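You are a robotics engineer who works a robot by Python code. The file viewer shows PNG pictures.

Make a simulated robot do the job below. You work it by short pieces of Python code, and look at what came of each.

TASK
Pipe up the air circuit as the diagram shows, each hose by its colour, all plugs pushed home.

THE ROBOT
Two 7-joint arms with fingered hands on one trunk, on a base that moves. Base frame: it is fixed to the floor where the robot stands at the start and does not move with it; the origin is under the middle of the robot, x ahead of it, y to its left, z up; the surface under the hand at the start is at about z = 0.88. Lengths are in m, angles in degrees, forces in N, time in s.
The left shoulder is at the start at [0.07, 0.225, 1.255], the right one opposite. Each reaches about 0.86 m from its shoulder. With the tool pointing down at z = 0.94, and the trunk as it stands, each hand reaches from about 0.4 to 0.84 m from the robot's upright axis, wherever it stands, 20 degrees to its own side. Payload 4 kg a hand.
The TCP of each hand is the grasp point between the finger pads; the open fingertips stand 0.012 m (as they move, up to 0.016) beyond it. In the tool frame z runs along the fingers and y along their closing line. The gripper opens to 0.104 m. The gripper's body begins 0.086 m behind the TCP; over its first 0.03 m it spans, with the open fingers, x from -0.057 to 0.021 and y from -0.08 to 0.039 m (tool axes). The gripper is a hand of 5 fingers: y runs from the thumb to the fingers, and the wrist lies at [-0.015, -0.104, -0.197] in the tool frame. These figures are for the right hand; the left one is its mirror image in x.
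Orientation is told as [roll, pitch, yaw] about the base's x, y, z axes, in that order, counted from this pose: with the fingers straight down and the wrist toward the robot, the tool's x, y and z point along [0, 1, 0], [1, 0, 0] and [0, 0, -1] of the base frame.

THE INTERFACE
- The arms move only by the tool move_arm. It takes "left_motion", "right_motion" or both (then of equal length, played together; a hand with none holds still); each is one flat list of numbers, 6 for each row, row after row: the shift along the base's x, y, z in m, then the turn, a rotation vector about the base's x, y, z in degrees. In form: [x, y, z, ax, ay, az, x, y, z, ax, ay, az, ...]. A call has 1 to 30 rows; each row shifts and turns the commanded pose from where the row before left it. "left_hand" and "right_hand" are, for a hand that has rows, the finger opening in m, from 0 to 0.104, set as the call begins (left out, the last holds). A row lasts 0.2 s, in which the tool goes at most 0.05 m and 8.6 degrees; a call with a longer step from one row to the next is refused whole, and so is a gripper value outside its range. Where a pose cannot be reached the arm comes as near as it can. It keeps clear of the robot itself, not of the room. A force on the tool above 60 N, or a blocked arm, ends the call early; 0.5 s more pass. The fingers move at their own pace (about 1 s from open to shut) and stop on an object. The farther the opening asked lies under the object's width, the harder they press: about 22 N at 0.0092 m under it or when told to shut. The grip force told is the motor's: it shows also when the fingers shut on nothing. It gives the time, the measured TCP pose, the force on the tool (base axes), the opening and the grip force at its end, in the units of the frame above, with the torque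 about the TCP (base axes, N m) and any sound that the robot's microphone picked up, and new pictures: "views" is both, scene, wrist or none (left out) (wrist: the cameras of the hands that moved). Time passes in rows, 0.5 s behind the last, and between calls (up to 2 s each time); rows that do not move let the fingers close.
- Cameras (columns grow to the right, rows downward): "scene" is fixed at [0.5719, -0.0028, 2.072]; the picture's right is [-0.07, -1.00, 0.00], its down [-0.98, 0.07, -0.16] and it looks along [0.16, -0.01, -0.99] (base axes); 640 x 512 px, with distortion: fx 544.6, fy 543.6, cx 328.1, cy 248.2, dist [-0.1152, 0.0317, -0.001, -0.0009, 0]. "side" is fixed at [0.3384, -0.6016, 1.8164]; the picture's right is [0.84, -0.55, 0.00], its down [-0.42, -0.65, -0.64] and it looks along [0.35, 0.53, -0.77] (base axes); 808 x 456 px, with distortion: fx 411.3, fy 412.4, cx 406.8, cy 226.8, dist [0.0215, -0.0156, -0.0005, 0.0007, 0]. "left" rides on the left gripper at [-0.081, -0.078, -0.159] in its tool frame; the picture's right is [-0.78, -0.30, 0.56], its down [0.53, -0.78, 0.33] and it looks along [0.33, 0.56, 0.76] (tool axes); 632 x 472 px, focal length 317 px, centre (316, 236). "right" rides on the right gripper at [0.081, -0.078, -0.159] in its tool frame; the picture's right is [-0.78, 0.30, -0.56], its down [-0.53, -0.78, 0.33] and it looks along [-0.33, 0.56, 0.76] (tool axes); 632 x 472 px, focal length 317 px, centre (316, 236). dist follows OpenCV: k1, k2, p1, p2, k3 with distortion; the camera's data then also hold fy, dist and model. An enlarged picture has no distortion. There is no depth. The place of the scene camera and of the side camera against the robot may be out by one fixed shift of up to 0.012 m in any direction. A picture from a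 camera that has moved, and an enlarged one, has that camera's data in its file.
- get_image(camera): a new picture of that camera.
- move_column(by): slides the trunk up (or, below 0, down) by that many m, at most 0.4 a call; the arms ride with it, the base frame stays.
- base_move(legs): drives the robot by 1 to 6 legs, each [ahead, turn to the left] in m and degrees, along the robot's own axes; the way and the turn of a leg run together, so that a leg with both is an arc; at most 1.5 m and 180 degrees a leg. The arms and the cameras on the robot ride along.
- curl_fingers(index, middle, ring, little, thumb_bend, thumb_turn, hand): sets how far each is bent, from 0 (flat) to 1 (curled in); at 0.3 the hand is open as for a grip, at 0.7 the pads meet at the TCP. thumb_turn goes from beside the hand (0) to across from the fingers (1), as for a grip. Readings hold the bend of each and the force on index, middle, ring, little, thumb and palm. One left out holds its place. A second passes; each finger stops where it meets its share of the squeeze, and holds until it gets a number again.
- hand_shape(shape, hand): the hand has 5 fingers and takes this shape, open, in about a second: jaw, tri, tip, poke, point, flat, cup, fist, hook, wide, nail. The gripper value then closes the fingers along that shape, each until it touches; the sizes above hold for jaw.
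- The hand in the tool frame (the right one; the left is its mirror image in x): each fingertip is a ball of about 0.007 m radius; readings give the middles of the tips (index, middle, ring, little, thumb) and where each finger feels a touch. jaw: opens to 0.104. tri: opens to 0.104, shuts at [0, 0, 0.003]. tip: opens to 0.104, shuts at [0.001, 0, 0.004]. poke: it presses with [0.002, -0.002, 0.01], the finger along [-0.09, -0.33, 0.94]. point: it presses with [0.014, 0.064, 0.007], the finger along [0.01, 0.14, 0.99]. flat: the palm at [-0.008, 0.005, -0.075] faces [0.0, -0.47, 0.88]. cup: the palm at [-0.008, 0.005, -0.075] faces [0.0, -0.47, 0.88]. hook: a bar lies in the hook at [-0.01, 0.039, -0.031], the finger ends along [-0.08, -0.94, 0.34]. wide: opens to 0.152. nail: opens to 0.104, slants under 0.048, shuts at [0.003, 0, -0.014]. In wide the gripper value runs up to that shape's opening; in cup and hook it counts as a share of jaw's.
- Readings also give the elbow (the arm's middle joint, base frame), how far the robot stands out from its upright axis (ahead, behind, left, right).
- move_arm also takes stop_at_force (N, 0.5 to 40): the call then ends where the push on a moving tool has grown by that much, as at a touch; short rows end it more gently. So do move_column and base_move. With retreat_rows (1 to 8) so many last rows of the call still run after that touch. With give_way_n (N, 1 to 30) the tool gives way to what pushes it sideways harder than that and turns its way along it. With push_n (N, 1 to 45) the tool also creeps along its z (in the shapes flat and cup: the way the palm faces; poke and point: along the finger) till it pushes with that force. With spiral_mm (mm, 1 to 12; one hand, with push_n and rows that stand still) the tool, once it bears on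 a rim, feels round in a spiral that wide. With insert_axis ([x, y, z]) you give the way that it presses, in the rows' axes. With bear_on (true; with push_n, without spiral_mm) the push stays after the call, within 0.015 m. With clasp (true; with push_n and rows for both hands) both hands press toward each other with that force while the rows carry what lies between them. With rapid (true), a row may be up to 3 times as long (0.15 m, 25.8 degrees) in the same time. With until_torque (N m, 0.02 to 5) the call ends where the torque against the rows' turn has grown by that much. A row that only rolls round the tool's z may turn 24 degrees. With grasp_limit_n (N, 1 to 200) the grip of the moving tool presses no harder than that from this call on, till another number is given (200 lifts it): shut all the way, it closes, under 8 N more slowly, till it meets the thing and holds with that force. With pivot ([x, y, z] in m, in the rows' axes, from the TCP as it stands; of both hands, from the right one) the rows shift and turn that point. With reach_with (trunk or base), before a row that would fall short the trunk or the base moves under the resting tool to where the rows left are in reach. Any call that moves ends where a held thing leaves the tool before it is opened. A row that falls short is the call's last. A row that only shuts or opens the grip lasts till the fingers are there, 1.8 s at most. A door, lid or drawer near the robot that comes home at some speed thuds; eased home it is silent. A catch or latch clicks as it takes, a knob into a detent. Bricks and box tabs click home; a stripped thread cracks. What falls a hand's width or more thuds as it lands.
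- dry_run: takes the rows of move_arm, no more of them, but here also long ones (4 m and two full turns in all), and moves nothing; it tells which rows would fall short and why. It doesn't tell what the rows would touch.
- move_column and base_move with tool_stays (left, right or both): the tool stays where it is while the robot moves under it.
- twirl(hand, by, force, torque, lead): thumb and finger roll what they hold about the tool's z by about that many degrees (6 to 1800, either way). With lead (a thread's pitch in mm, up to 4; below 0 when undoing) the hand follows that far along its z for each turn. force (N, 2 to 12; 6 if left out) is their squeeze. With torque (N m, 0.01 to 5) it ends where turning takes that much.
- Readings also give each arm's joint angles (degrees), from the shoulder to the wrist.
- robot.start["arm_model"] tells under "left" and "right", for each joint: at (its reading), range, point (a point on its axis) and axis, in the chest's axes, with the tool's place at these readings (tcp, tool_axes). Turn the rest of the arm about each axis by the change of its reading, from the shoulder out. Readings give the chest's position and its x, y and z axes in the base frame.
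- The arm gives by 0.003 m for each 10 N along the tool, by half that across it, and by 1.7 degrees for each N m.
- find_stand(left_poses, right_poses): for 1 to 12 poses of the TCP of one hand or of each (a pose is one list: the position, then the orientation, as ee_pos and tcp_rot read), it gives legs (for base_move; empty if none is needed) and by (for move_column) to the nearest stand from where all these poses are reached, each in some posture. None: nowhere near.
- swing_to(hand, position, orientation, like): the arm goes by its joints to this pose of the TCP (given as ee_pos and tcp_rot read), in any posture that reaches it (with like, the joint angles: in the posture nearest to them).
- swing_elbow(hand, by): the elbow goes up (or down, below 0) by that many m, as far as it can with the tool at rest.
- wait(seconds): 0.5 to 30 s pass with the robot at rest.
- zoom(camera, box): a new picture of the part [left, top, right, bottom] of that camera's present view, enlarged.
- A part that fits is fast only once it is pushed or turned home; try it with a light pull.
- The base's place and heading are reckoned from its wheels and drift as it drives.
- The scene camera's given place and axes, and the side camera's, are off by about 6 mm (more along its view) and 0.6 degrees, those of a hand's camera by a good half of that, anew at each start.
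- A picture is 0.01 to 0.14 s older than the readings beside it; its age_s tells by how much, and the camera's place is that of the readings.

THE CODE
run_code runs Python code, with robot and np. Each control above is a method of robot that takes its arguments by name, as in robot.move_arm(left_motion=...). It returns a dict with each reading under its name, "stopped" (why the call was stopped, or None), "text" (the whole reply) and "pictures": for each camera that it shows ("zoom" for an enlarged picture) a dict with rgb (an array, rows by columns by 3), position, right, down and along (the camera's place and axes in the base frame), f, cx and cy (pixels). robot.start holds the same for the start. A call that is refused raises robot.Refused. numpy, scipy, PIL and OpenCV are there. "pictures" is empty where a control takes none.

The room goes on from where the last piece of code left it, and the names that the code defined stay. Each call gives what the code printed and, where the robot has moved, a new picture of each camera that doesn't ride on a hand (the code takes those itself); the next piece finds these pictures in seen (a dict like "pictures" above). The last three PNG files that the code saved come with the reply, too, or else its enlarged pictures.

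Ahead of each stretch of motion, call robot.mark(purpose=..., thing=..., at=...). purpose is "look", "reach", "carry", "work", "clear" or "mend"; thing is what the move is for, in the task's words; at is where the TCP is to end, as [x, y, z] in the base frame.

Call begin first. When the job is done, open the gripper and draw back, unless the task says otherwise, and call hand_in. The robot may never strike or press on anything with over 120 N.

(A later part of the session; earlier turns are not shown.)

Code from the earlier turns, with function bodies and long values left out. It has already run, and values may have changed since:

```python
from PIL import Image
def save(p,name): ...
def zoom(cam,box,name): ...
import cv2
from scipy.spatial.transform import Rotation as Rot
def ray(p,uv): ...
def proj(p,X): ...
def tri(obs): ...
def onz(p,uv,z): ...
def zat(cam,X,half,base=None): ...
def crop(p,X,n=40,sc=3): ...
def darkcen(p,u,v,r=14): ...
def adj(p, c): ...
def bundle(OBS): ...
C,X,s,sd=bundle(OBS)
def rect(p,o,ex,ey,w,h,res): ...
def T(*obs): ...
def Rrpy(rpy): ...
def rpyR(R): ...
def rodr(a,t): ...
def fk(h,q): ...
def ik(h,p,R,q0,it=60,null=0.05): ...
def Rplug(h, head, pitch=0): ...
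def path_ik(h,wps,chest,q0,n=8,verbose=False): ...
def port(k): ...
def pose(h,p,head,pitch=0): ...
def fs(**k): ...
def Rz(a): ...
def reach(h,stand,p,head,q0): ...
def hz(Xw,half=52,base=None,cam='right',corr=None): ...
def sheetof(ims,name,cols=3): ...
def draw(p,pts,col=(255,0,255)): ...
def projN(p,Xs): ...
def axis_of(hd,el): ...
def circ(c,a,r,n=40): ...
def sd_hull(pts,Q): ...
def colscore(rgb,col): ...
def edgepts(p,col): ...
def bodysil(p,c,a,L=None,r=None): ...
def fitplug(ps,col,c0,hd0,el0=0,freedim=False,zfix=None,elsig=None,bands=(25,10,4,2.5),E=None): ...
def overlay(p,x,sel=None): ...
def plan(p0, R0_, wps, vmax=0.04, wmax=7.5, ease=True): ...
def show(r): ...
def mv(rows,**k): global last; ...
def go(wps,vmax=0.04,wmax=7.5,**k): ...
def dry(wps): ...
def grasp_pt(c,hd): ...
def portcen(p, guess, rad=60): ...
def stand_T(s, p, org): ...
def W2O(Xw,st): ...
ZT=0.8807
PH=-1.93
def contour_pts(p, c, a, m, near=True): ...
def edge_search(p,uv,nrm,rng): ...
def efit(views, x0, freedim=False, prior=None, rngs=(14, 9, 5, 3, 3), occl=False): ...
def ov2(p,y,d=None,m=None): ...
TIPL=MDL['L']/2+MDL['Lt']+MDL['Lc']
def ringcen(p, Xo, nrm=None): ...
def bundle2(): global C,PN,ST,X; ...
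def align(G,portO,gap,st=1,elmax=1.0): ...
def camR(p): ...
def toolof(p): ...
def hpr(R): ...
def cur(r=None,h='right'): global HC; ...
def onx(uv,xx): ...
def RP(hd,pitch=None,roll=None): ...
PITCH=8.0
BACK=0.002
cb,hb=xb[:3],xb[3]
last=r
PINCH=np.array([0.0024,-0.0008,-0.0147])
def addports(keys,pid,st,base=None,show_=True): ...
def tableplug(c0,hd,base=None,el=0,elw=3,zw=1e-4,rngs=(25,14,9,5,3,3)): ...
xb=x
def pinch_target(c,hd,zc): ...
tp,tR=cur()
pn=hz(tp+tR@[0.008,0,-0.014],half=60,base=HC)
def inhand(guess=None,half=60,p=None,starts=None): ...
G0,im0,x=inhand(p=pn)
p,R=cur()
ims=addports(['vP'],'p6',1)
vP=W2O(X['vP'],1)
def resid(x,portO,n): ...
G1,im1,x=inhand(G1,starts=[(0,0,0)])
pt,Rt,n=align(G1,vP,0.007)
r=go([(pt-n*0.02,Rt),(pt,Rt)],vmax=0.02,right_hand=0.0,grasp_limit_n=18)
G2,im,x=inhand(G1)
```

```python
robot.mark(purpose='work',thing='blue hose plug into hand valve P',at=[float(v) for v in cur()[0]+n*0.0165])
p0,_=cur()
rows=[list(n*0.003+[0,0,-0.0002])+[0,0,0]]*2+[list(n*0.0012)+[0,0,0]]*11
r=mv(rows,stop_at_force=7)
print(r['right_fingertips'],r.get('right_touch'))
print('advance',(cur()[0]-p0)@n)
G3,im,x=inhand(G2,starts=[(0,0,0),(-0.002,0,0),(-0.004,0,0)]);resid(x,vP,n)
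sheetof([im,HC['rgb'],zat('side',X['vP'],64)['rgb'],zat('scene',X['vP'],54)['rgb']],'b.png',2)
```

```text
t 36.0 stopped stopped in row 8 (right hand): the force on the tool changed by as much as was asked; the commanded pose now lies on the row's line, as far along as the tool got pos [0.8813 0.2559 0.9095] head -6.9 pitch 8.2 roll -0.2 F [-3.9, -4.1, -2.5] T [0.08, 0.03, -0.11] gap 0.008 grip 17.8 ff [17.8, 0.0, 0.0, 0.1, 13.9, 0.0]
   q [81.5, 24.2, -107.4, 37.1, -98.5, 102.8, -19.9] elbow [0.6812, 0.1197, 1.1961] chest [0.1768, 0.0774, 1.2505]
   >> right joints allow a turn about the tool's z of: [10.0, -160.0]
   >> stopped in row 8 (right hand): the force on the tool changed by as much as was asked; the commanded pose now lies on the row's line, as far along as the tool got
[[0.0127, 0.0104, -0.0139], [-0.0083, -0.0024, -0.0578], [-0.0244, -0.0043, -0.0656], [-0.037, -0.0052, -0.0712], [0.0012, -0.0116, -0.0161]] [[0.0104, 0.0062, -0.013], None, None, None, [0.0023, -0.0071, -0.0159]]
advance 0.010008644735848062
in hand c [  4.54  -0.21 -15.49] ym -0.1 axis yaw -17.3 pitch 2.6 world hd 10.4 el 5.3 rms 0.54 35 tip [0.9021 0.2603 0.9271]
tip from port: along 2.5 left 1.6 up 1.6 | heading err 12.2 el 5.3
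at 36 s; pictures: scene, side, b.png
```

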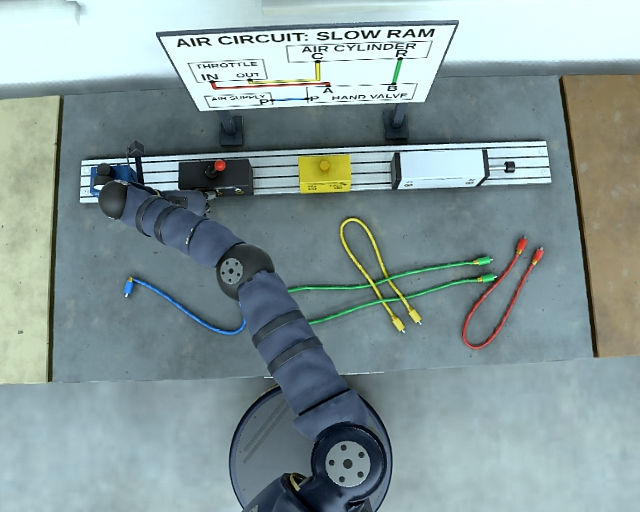

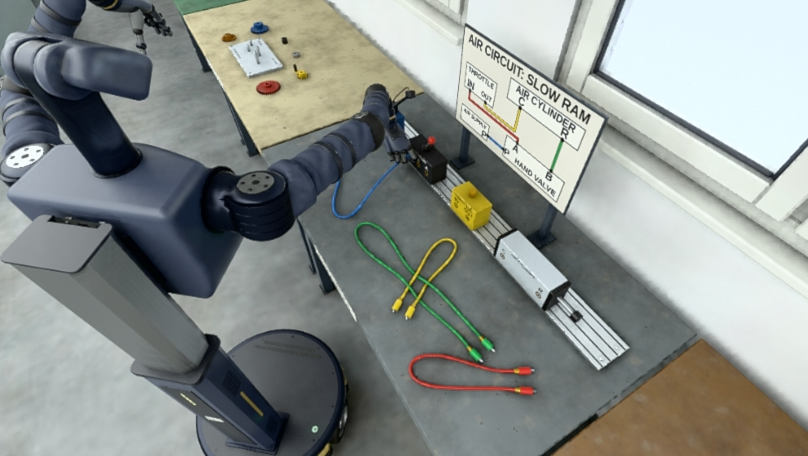

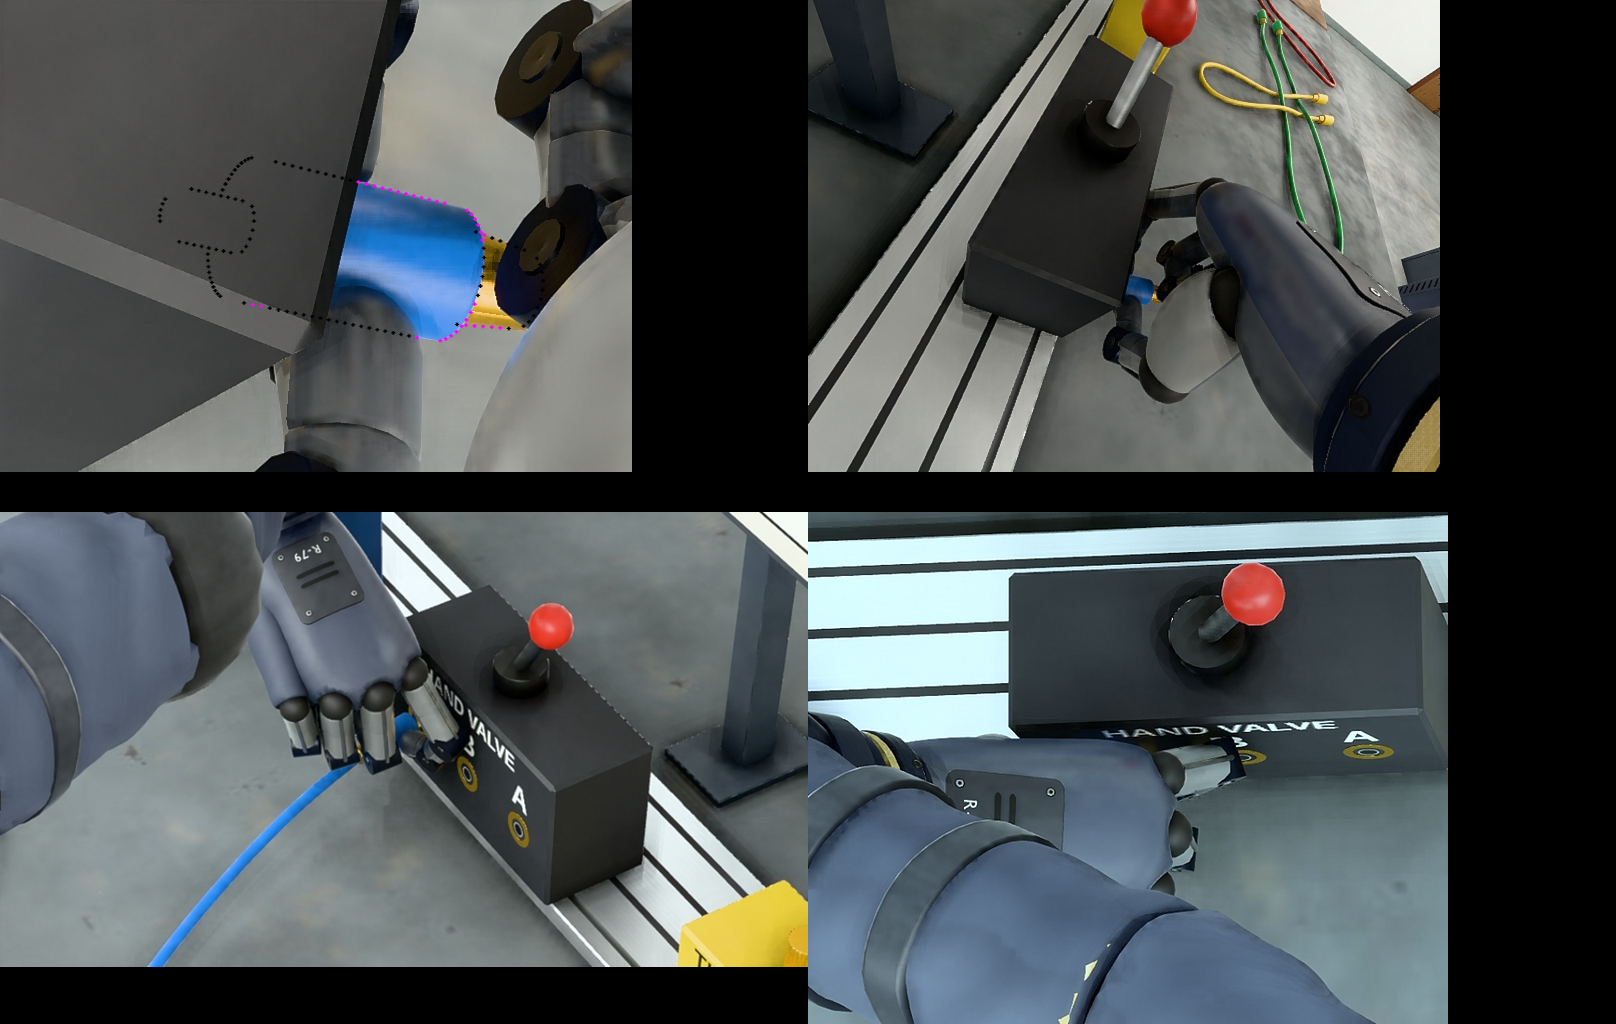

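```python
robot.mark(purpose='mend',thing='blue hose plug into hand valve P',at=[float(v) for v in cur()[0]])
r=mv([[0]*6]*5,grasp_limit_n=7,right_hand=0.0)
print(r['right_fingertips'],r.get('right_touch'),r['right_mean force'])
print('advance',(cur()[0]-p0)@n,cur()[0])
G3,im,x=inhand(G2,starts=[(0,0,0),(-0.002,0,0),(0,-10,0)]);resid(x,vP,n)
sheetof([im,HC['rgb'],zat('side',X['vP'],64)['rgb'],zat('scene',X['vP'],54)['rgb']],'b.png',2)
```

```text
t 37.1 stopped None pos [0.8806 0.2597 0.9104] head -6.4 pitch 8.2 roll -0.2 F [-0.6, 2.5, -0.9] T [-0.03, 0.0, 0.02] gap 0.0092 grip 7.2 ff [6.7, 0.0, 0.0, 0.0, 9.4, 0.0]
   q [81.6, 23.9, -107.4, 36.7, -98.7, 102.7, -20.4] elbow [0.6809, 0.1212, 1.201] chest [0.1767, 0.0796, 1.2499]
   >> right joints allow a turn about the tool's z of: [10.0, -160.0]
[[0.0026, 0.011, -0.0141], [-0.0083, -0.0024, -0.0578], [-0.0244, -0.0043, -0.0656], [-0.037, -0.0052, -0.0712], [0.0037, -0.013, -0.0152]] [[0.0036, 0.0064, -0.0142], None, None, None, [0.0027, -0.0082, -0.0144]] [-1.7, 0.79, -0.76]
advance 0.011190037700707284 [0.8799 0.2601 0.9122]
in hand c [  1.93  -0.58 -13.07] ym -0.5 axis yaw -5.3 pitch 5.5 world hd -1.1 el 2.7 rms 0.68 38 tip [0.9016 0.2602 0.9264]
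tip from port: along 2.1 left 1.6 up 0.9 | heading err 0.7 el 2.7
at 37 s; pictures: scene, side, b.png
```

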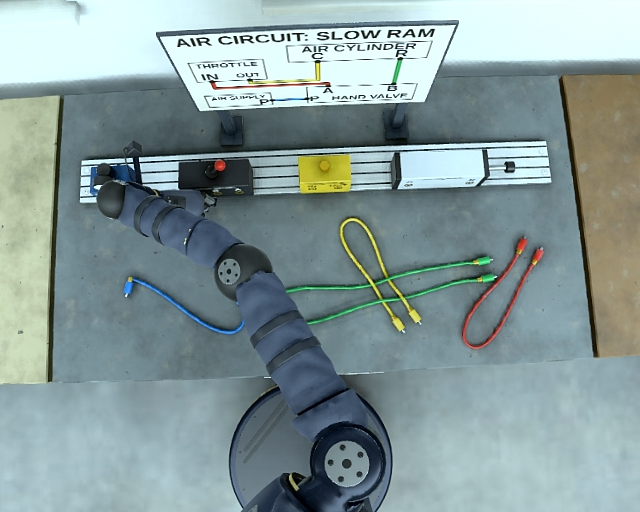

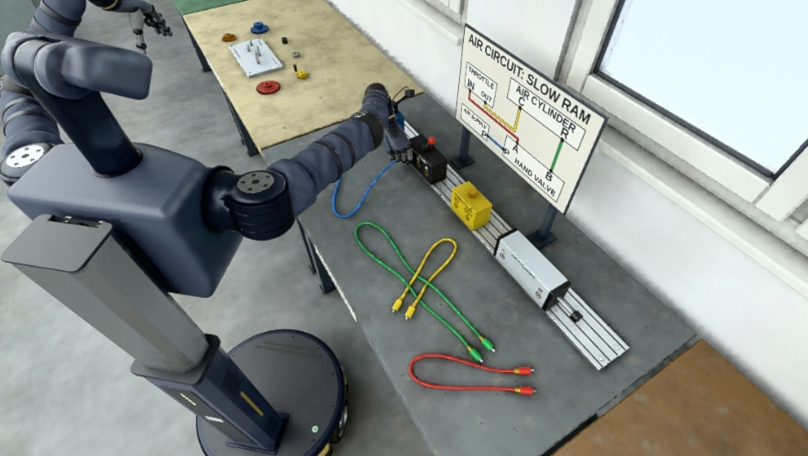

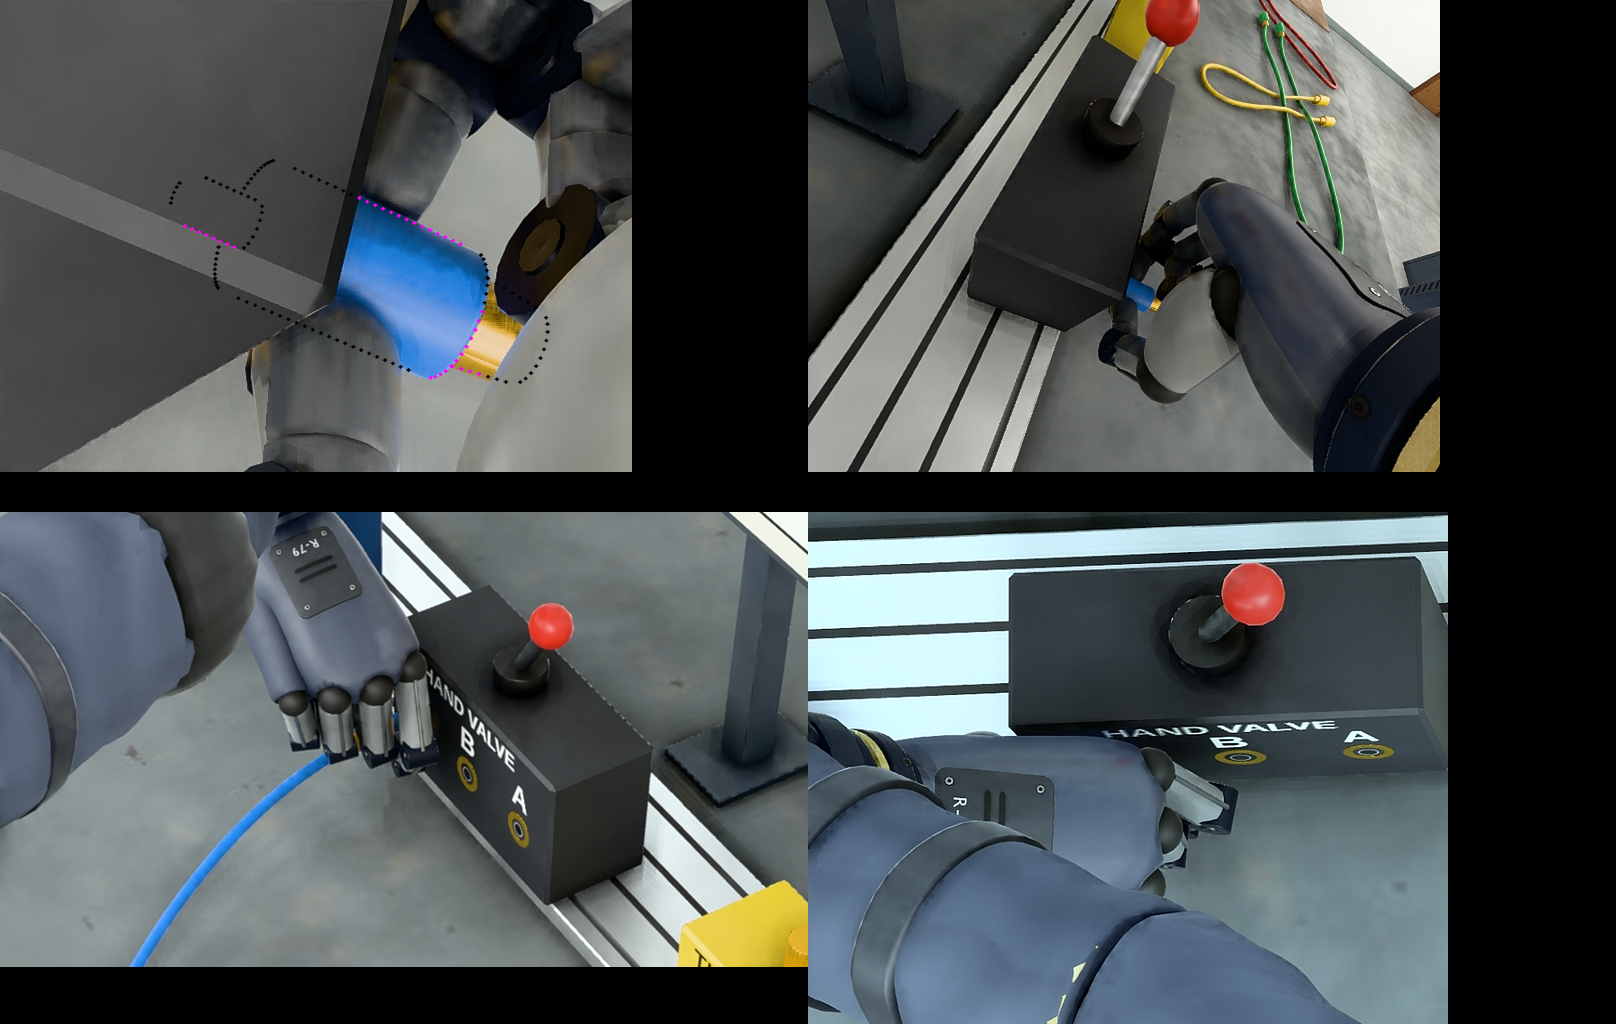

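```python
robot.mark(purpose='work',thing='blue hose plug into hand valve P',at=[float(v) for v in cur()[0]+n*0.007])
rows=[list(n*0.001)+[0,0,0]]*9
r=mv(rows,stop_at_force=7,grasp_limit_n=9)
print(r['right_fingertips'],r.get('right_touch'))
print('advance',(cur()[0]-p0)@n,cur()[0])
pz=hz(cur()[0]+cur()[1]@[0.008,0,-0.014],half=60)
sheetof([pz['rgb'],HC['rgb'],zat('side',X['vP'],64)['rgb'],zat('scene',X['vP'],54)['rgb']],'b.png',2)
```

```text
t 39.1 stopped stopped in row 7 (right hand): the force on the tool changed by as much as was asked; the commanded pose now lies on the row's line, as far along as the tool got pos [0.8866 0.2593 0.9109] head -6.6 pitch 8.3 roll -0.2 F [-1.6, 0.6, 1.2] T [0.01, -0.06, 0.02] gap 0.0091 grip 9.5 ff [6.9, 0.0, 0.1, 0.0, 8.0, 0.1]
   q [81.5, 23.2, -107.5, 34.7, -98.8, 102.5, -21.5] elbow [0.6777, 0.127, 1.1982] chest [0.1768, 0.0794, 1.2499]
   >> right joints allow a turn about the tool's z of: [10.0, -150.0]
   >> stopped in row 7 (right hand): the force on the tool changed by as much as was asked; the commanded pose now lies on the row's line, as far along as the tool got
[[0.0026, 0.011, -0.0141], [-0.0083, -0.0024, -0.0578], [-0.0244, -0.0043, -0.0656], [-0.037, -0.0052, -0.0712], [0.0045, -0.0125, -0.0155]] [[0.0037, 0.0071, -0.0134], None, None, None, [0.0038, -0.0084, -0.0155]]
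advance 0.01413068272752152 [0.8828 0.2597 0.911 ]
at 39 s; pictures: scene, side, b.png
```

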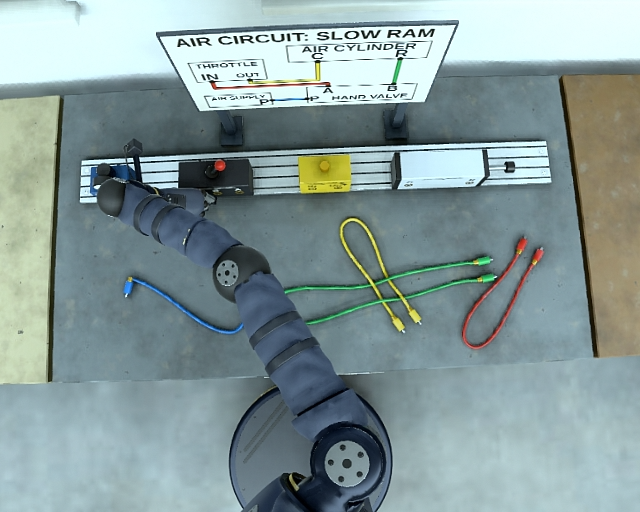

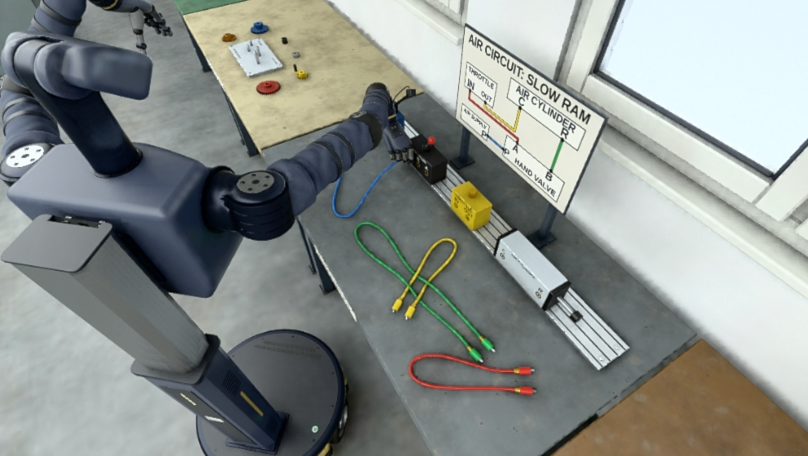

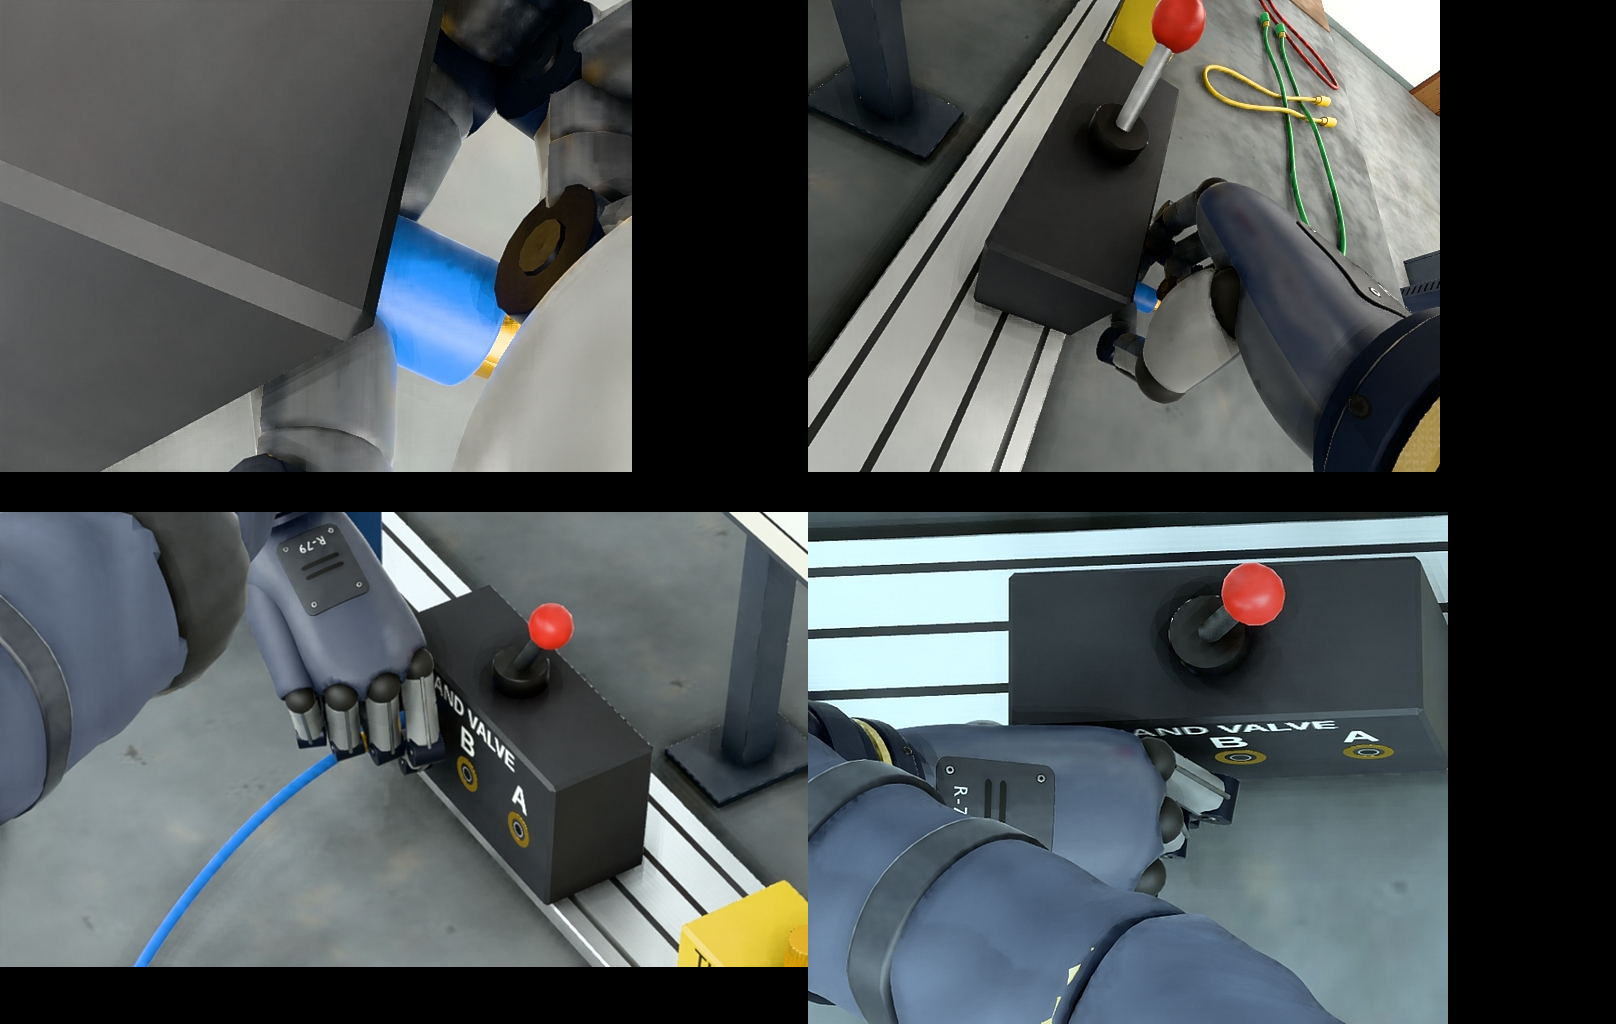

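```python
r=mv([[0]*6]*3,grasp_limit_n=13,right_hand=0.0)
print(r['right_fingertips'],r.get('right_touch'),r['right_mean force'])
if abs(r['right_fingertips'][0][0]-0.003)<0.004:
    rows=[list(n*0.001)+[0,0,0]]*4+[[0]*6]*2
    r=mv(rows,stop_at_force=14)
    print(r['right_fingertips'],r.get('right_touch'),r.get('right_mean force'))
print('advance',(cur()[0]-p0)@n,cur()[0])
pz=hz(cur()[0]+cur()[1]@[0.008,0,-0.014],half=60)
sheetof([pz['rgb'],HC['rgb'],zat('side',X['vP'],64)['rgb'],zat('scene',X['vP'],54)['rgb']],'b.png',2)
```

```text
t 39.8 stopped None pos [0.8864 0.2591 0.9109] head -6.6 pitch 8.3 roll -0.1 F [-0.2, -0.1, -0.5] T [-0.01, -0.03, 0.0] gap 0.0088 grip 5.2 ff [5.6, 0.1, 0.0, 0.0, 6.0, 0.0]
   q [81.5, 23.2, -107.5, 34.7, -98.8, 102.6, -21.6] elbow [0.6777, 0.127, 1.1982] chest [0.1768, 0.0792, 1.2499]
   >> right joints allow a turn about the tool's z of: [10.0, -150.0]
[[0.0026, 0.0107, -0.0125], [-0.0083, -0.0024, -0.0578], [-0.0244, -0.0043, -0.0656], [-0.037, -0.0052, -0.0712], [0.0036, -0.0145, -0.0157]] [[0.0037, 0.0066, -0.0128], None, None, None, [0.0042, -0.0078, -0.0138]] [-0.7, 0.9, 0.07]
t 41.2 stopped None pos [0.8865 0.2589 0.9106] head -6.7 pitch 8.2 roll -0.4 F [-4.3, -0.3, -1.1] T [-0.03, -0.07, 0.03] gap 0.0092 grip 12.5 ff [10.0, 0.0, 0.0, 0.0, 8.8, 0.0]
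   q [81.3, 22.7, -107.5, 33.3, -98.8, 102.4, -22.4] elbow [0.6811, 0.1285, 1.1965] chest [0.177, 0.0793, 1.2498]
   >> right joints allow a turn about the tool's z of: [10.0, -150.0]
[[0.0038, 0.0108, -0.014], [-0.0083, -0.0024, -0.0578], [-0.0244, -0.0043, -0.0656], [-0.037, -0.0052, -0.0712], [0.0016, -0.0127, -0.0155]] [[0.0031, 0.0075, -0.014], None, None, None, [0.003, -0.008, -0.0148]] [-4.13, -1.05, -0.39]
advance 0.0153674510376407 [0.884  0.2594 0.9114]
at 41 s; pictures: scene, side, b.png
```

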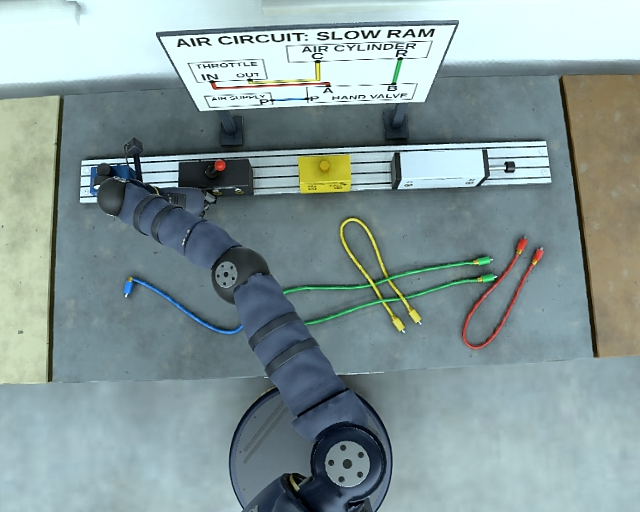

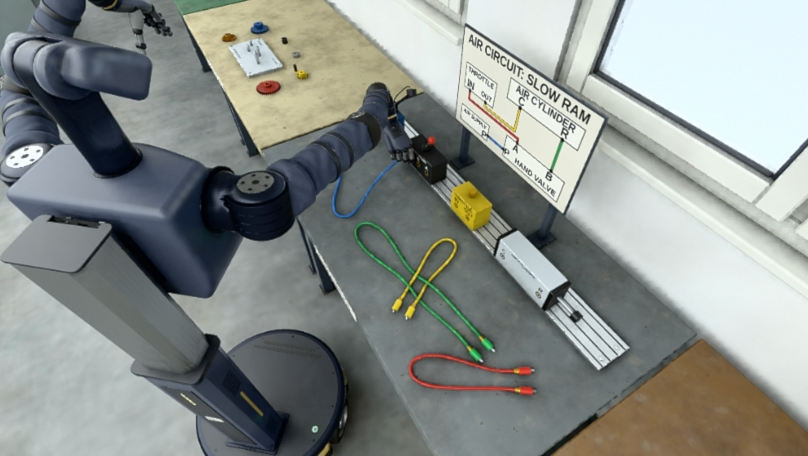

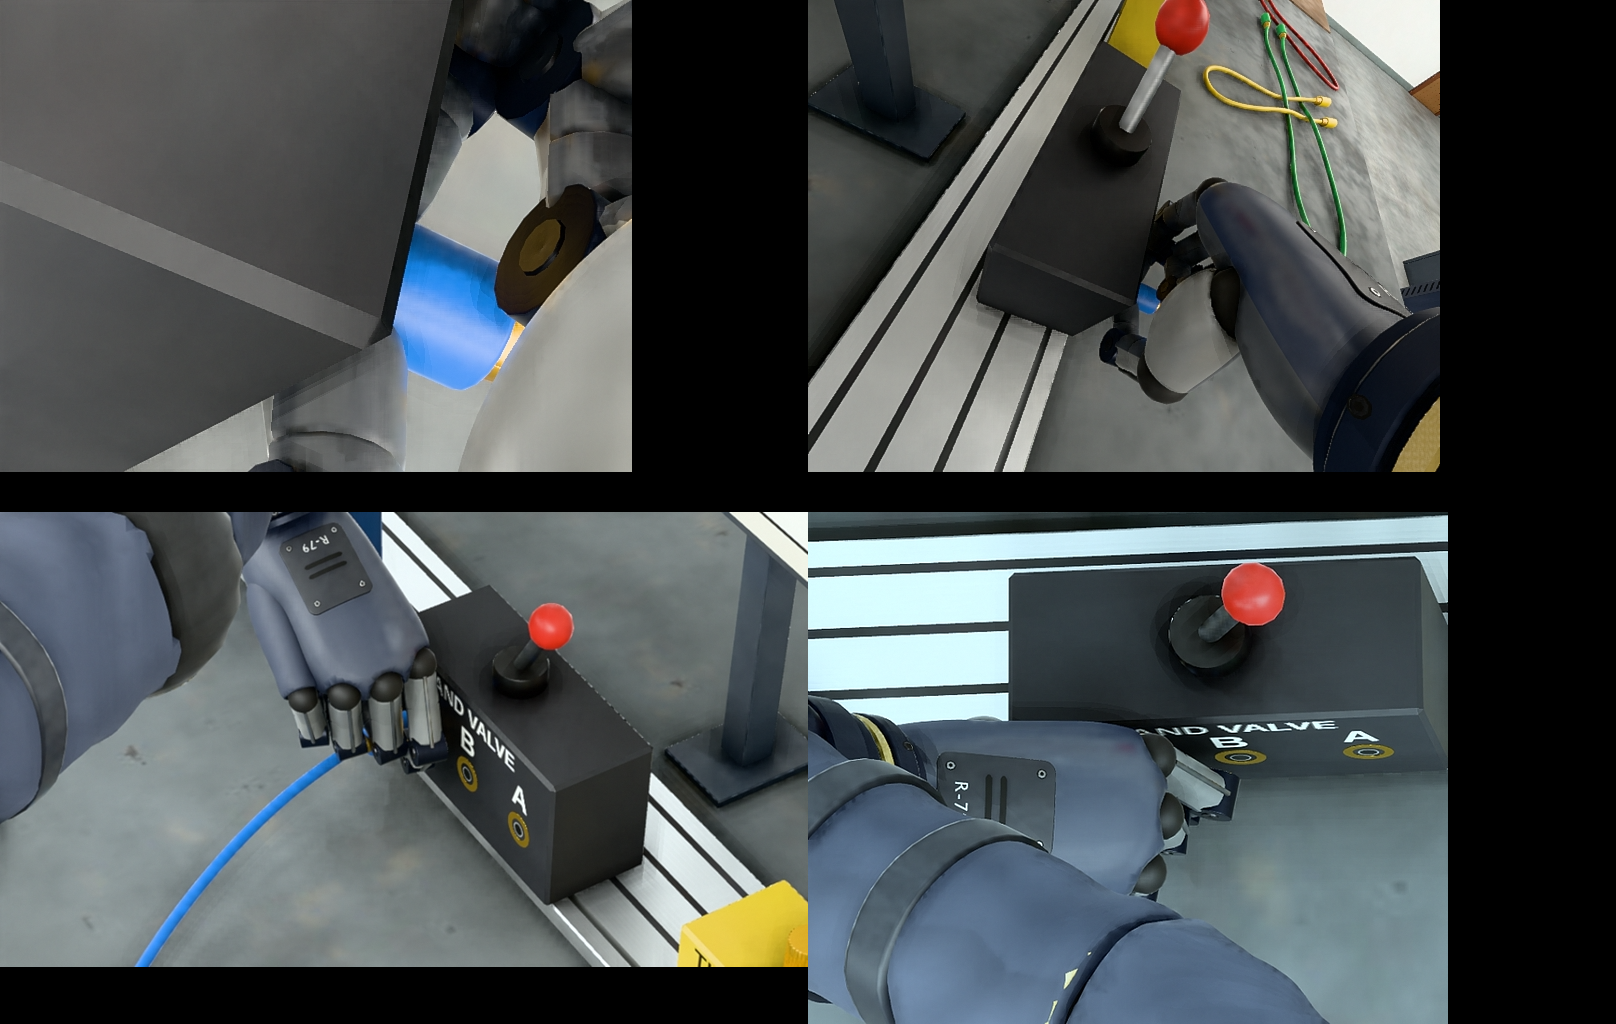

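```python
rows=[list(n*0.001)+[0,0,0]]*4+[[0]*6]*2
r=mv(rows,stop_at_force=12,grasp_limit_n=15)
print(r['right_fingertips'],r.get('right_touch'),r.get('right_mean force'))
print('advance',(cur()[0]-p0)@n,cur()[0])
pz=hz(cur()[0]+cur()[1]@[0.008,0,-0.014],half=60)
sheetof([pz['rgb'],HC['rgb'],zat('side',X['vP'],64)['rgb'],zat('scene',X['vP'],54)['rgb']],'b.png',2)
```

```text
t 42.7 stopped None pos [0.8887 0.2593 0.9117] head -7.0 pitch 8.3 roll -0.3 F [-10.1, -2.7, 1.0] T [0.04, -0.16, -0.04] gap 0.0084 grip 15.0 ff [15.3, 0.0, 0.0, 0.0, 11.7, 0.0]
   q [80.9, 21.9, -107.6, 31.4, -98.8, 102.2, -23.3] elbow [0.6785, 0.1317, 1.1947] chest [0.1751, 0.0793, 1.2502]
   >> right joints allow a turn about the tool's z of: [10.0, -150.0]
[[0.0074, 0.0094, -0.0142], [-0.0083, -0.0024, -0.0578], [-0.0244, -0.0043, -0.0656], [-0.037, -0.0052, -0.0712], [0.0011, -0.0115, -0.0165]] [[0.0067, 0.0074, -0.0123], None, None, None, [0.0015, -0.0064, -0.0151]] [-12.21, -4.4, -0.24]
advance 0.017804581468104475 [0.8864 0.259  0.9103]
at 43 s; pictures: scene, side, b.png
```

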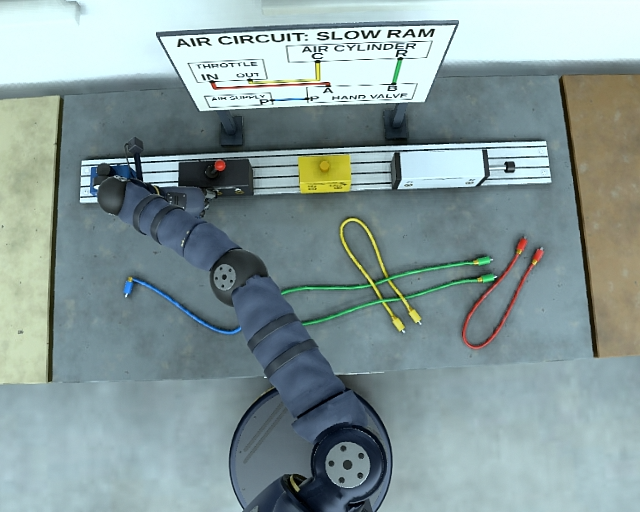

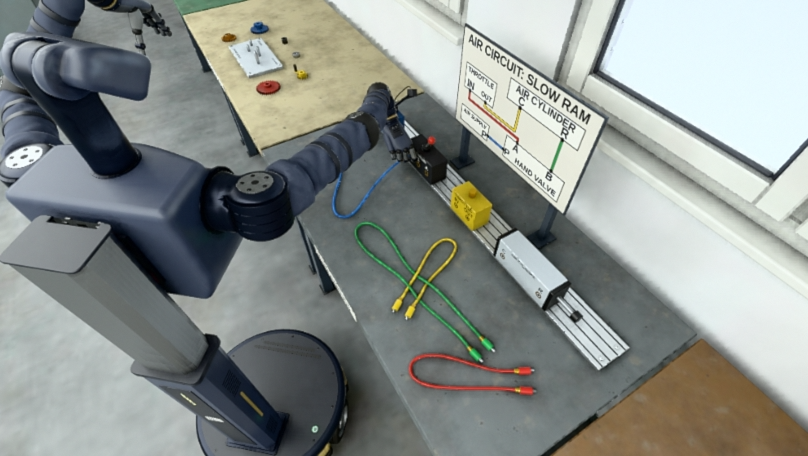

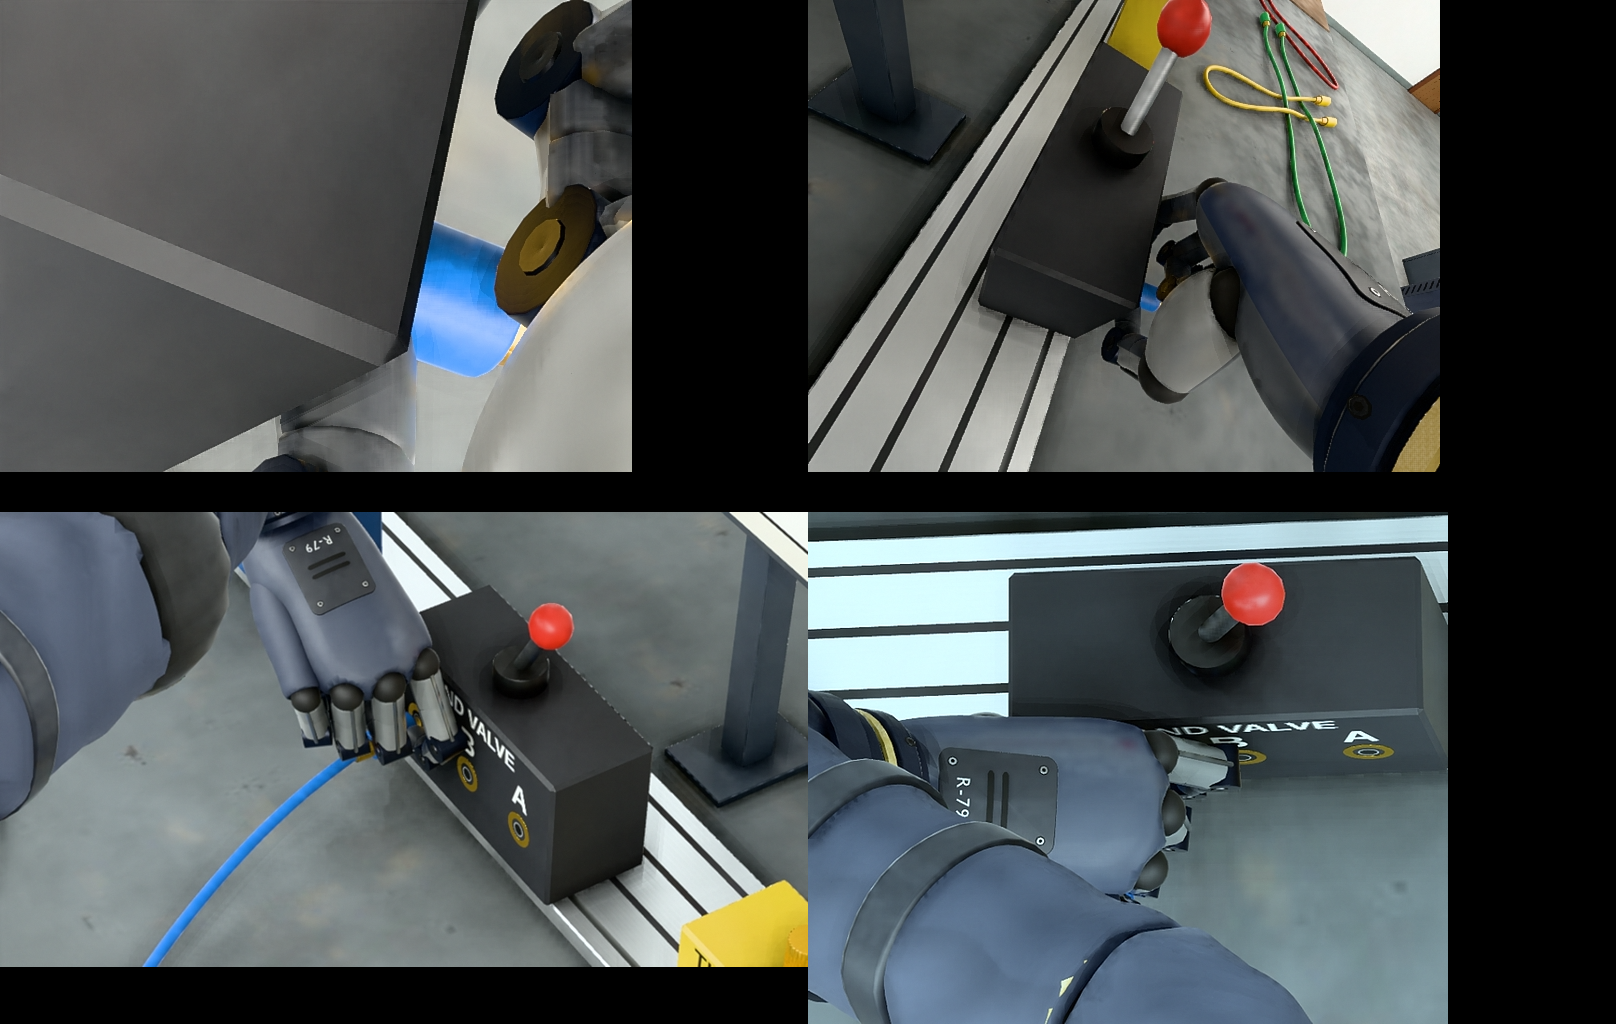

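```python
ps=zat('side',X['vP'],34);psa=adj(ps,C['side'])
u,v=proj(psa,X['vP']);print(u,v)
im=draw(ps,[(u,v)]);
n_w=axis_of(PH,0)
for s_ in (0,0.00635,0.00635+0.0258):
    cv2.polylines(im,[np.round(projN(psa,circ(X['vP']-n_w*s_,n_w,0.0075 if s_ else 0.00935))*8).astype(np.int32)],True,(255,0,255),1,cv2.LINE_AA,3)
c=lambda a:cv2.resize(a[int(v)-90:int(v)+130,int(u)-150:int(u)+110].astype(np.uint8),None,fx=3.5,fy=3.5,interpolation=cv2.INTER_CUBIC)
sheetof([np.clip(c(ps['rgb']).astype(float)*1.5,0,255),c(im)],'b.png',2)
```

```text
428.74147725215454 192.12393096928713
at 43 s; pictures: b.png
```

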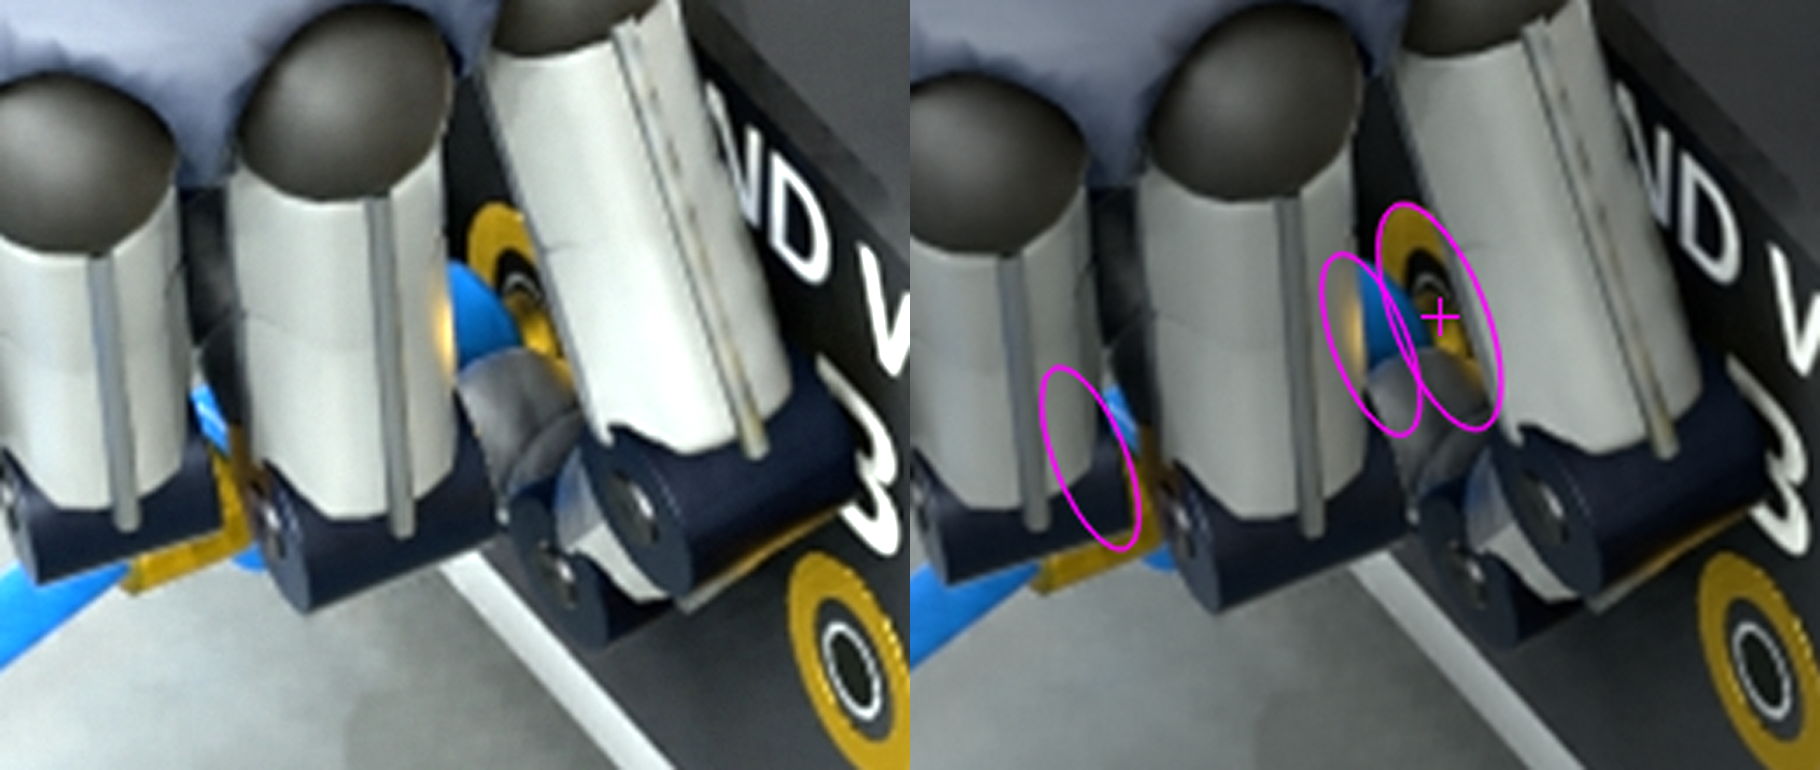

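```python
robot.mark(purpose='mend',thing='blue hose plug into hand valve P',at=[float(v) for v in cur()[0]-n*0.012])
r=mv([list(-n*0.002)+[0,0,0]]*2+[[0]*6]*2,grasp_limit_n=7)
print(r['right_fingertips'],r.get('right_touch'),r.get('right_mean force'))
print('advance',(cur()[0]-p0)@n,cur()[0])
pz=hz(cur()[0]+cur()[1]@[0.008,0,-0.014],half=60)
r=mv([[0]*6]*2,right_hand=0.019)
print(r['right_fingertips'],r.get('right_touch'),r.get('right_mean force'))
pz2=hz(cur()[0]+cur()[1]@[0.008,0,-0.014],half=60)
sheetof([pz['rgb'],pz2['rgb'],zat('side',X['vP'],64)['rgb'],HC['rgb']],'b.png',2)
```

```text
t 43.8 stopped None pos [0.8877 0.2611 0.9112] head -6.6 pitch 8.3 roll -0.3 F [-0.8, -0.6, 2.6] T [0.0, -0.02, 0.05] gap 0.0093 grip 7.8 ff [7.3, 0.0, 0.0, 0.0, 7.5, 0.0]
   q [81.2, 22.2, -107.6, 32.4, -98.9, 102.3, -22.9] elbow [0.6798, 0.1308, 1.1968] chest [0.177, 0.079, 1.249]
   >> right joints allow a turn about the tool's z of: [10.0, -150.0]
[[0.0038, 0.0112, -0.0148], [-0.0083, -0.0024, -0.0578], [-0.0244, -0.0043, -0.0656], [-0.037, -0.0052, -0.0712], [0.0034, -0.0138, -0.0148]] [[0.0019, 0.0059, -0.0131], None, None, None, [0.0033, -0.0073, -0.0142]] [-1.74, -0.73, 1.77]
advance 0.018700372858301548 [0.8874 0.2611 0.9108]
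t 45.3 stopped None pos [0.889  0.2611 0.9106] head -6.6 pitch 8.2 roll -0.3 F [0.7, 0.4, -0.1] T [0.07, 0.03, -0.01] gap 0.019 grip 0.1 ff [0.0, 0.1, 0.0, 0.1, 0.0, 0.0]
   q [81.1, 22.1, -107.5, 32.1, -98.9, 102.3, -23.0] elbow [0.6753, 0.132, 1.1949] chest [0.1775, 0.0792, 1.2489]
   >> right joints allow a turn about the tool's z of: [10.0, -150.0]
[[0.0026, 0.0172, -0.0133], [-0.0093, -0.0041, -0.0494], [-0.0244, -0.0065, -0.0569], [-0.0358, -0.0083, -0.0634], [0.0029, -0.0177, -0.015]] None [-0.37, -0.14, 0.71]
at 45 s; pictures: scene, side, b.png
```

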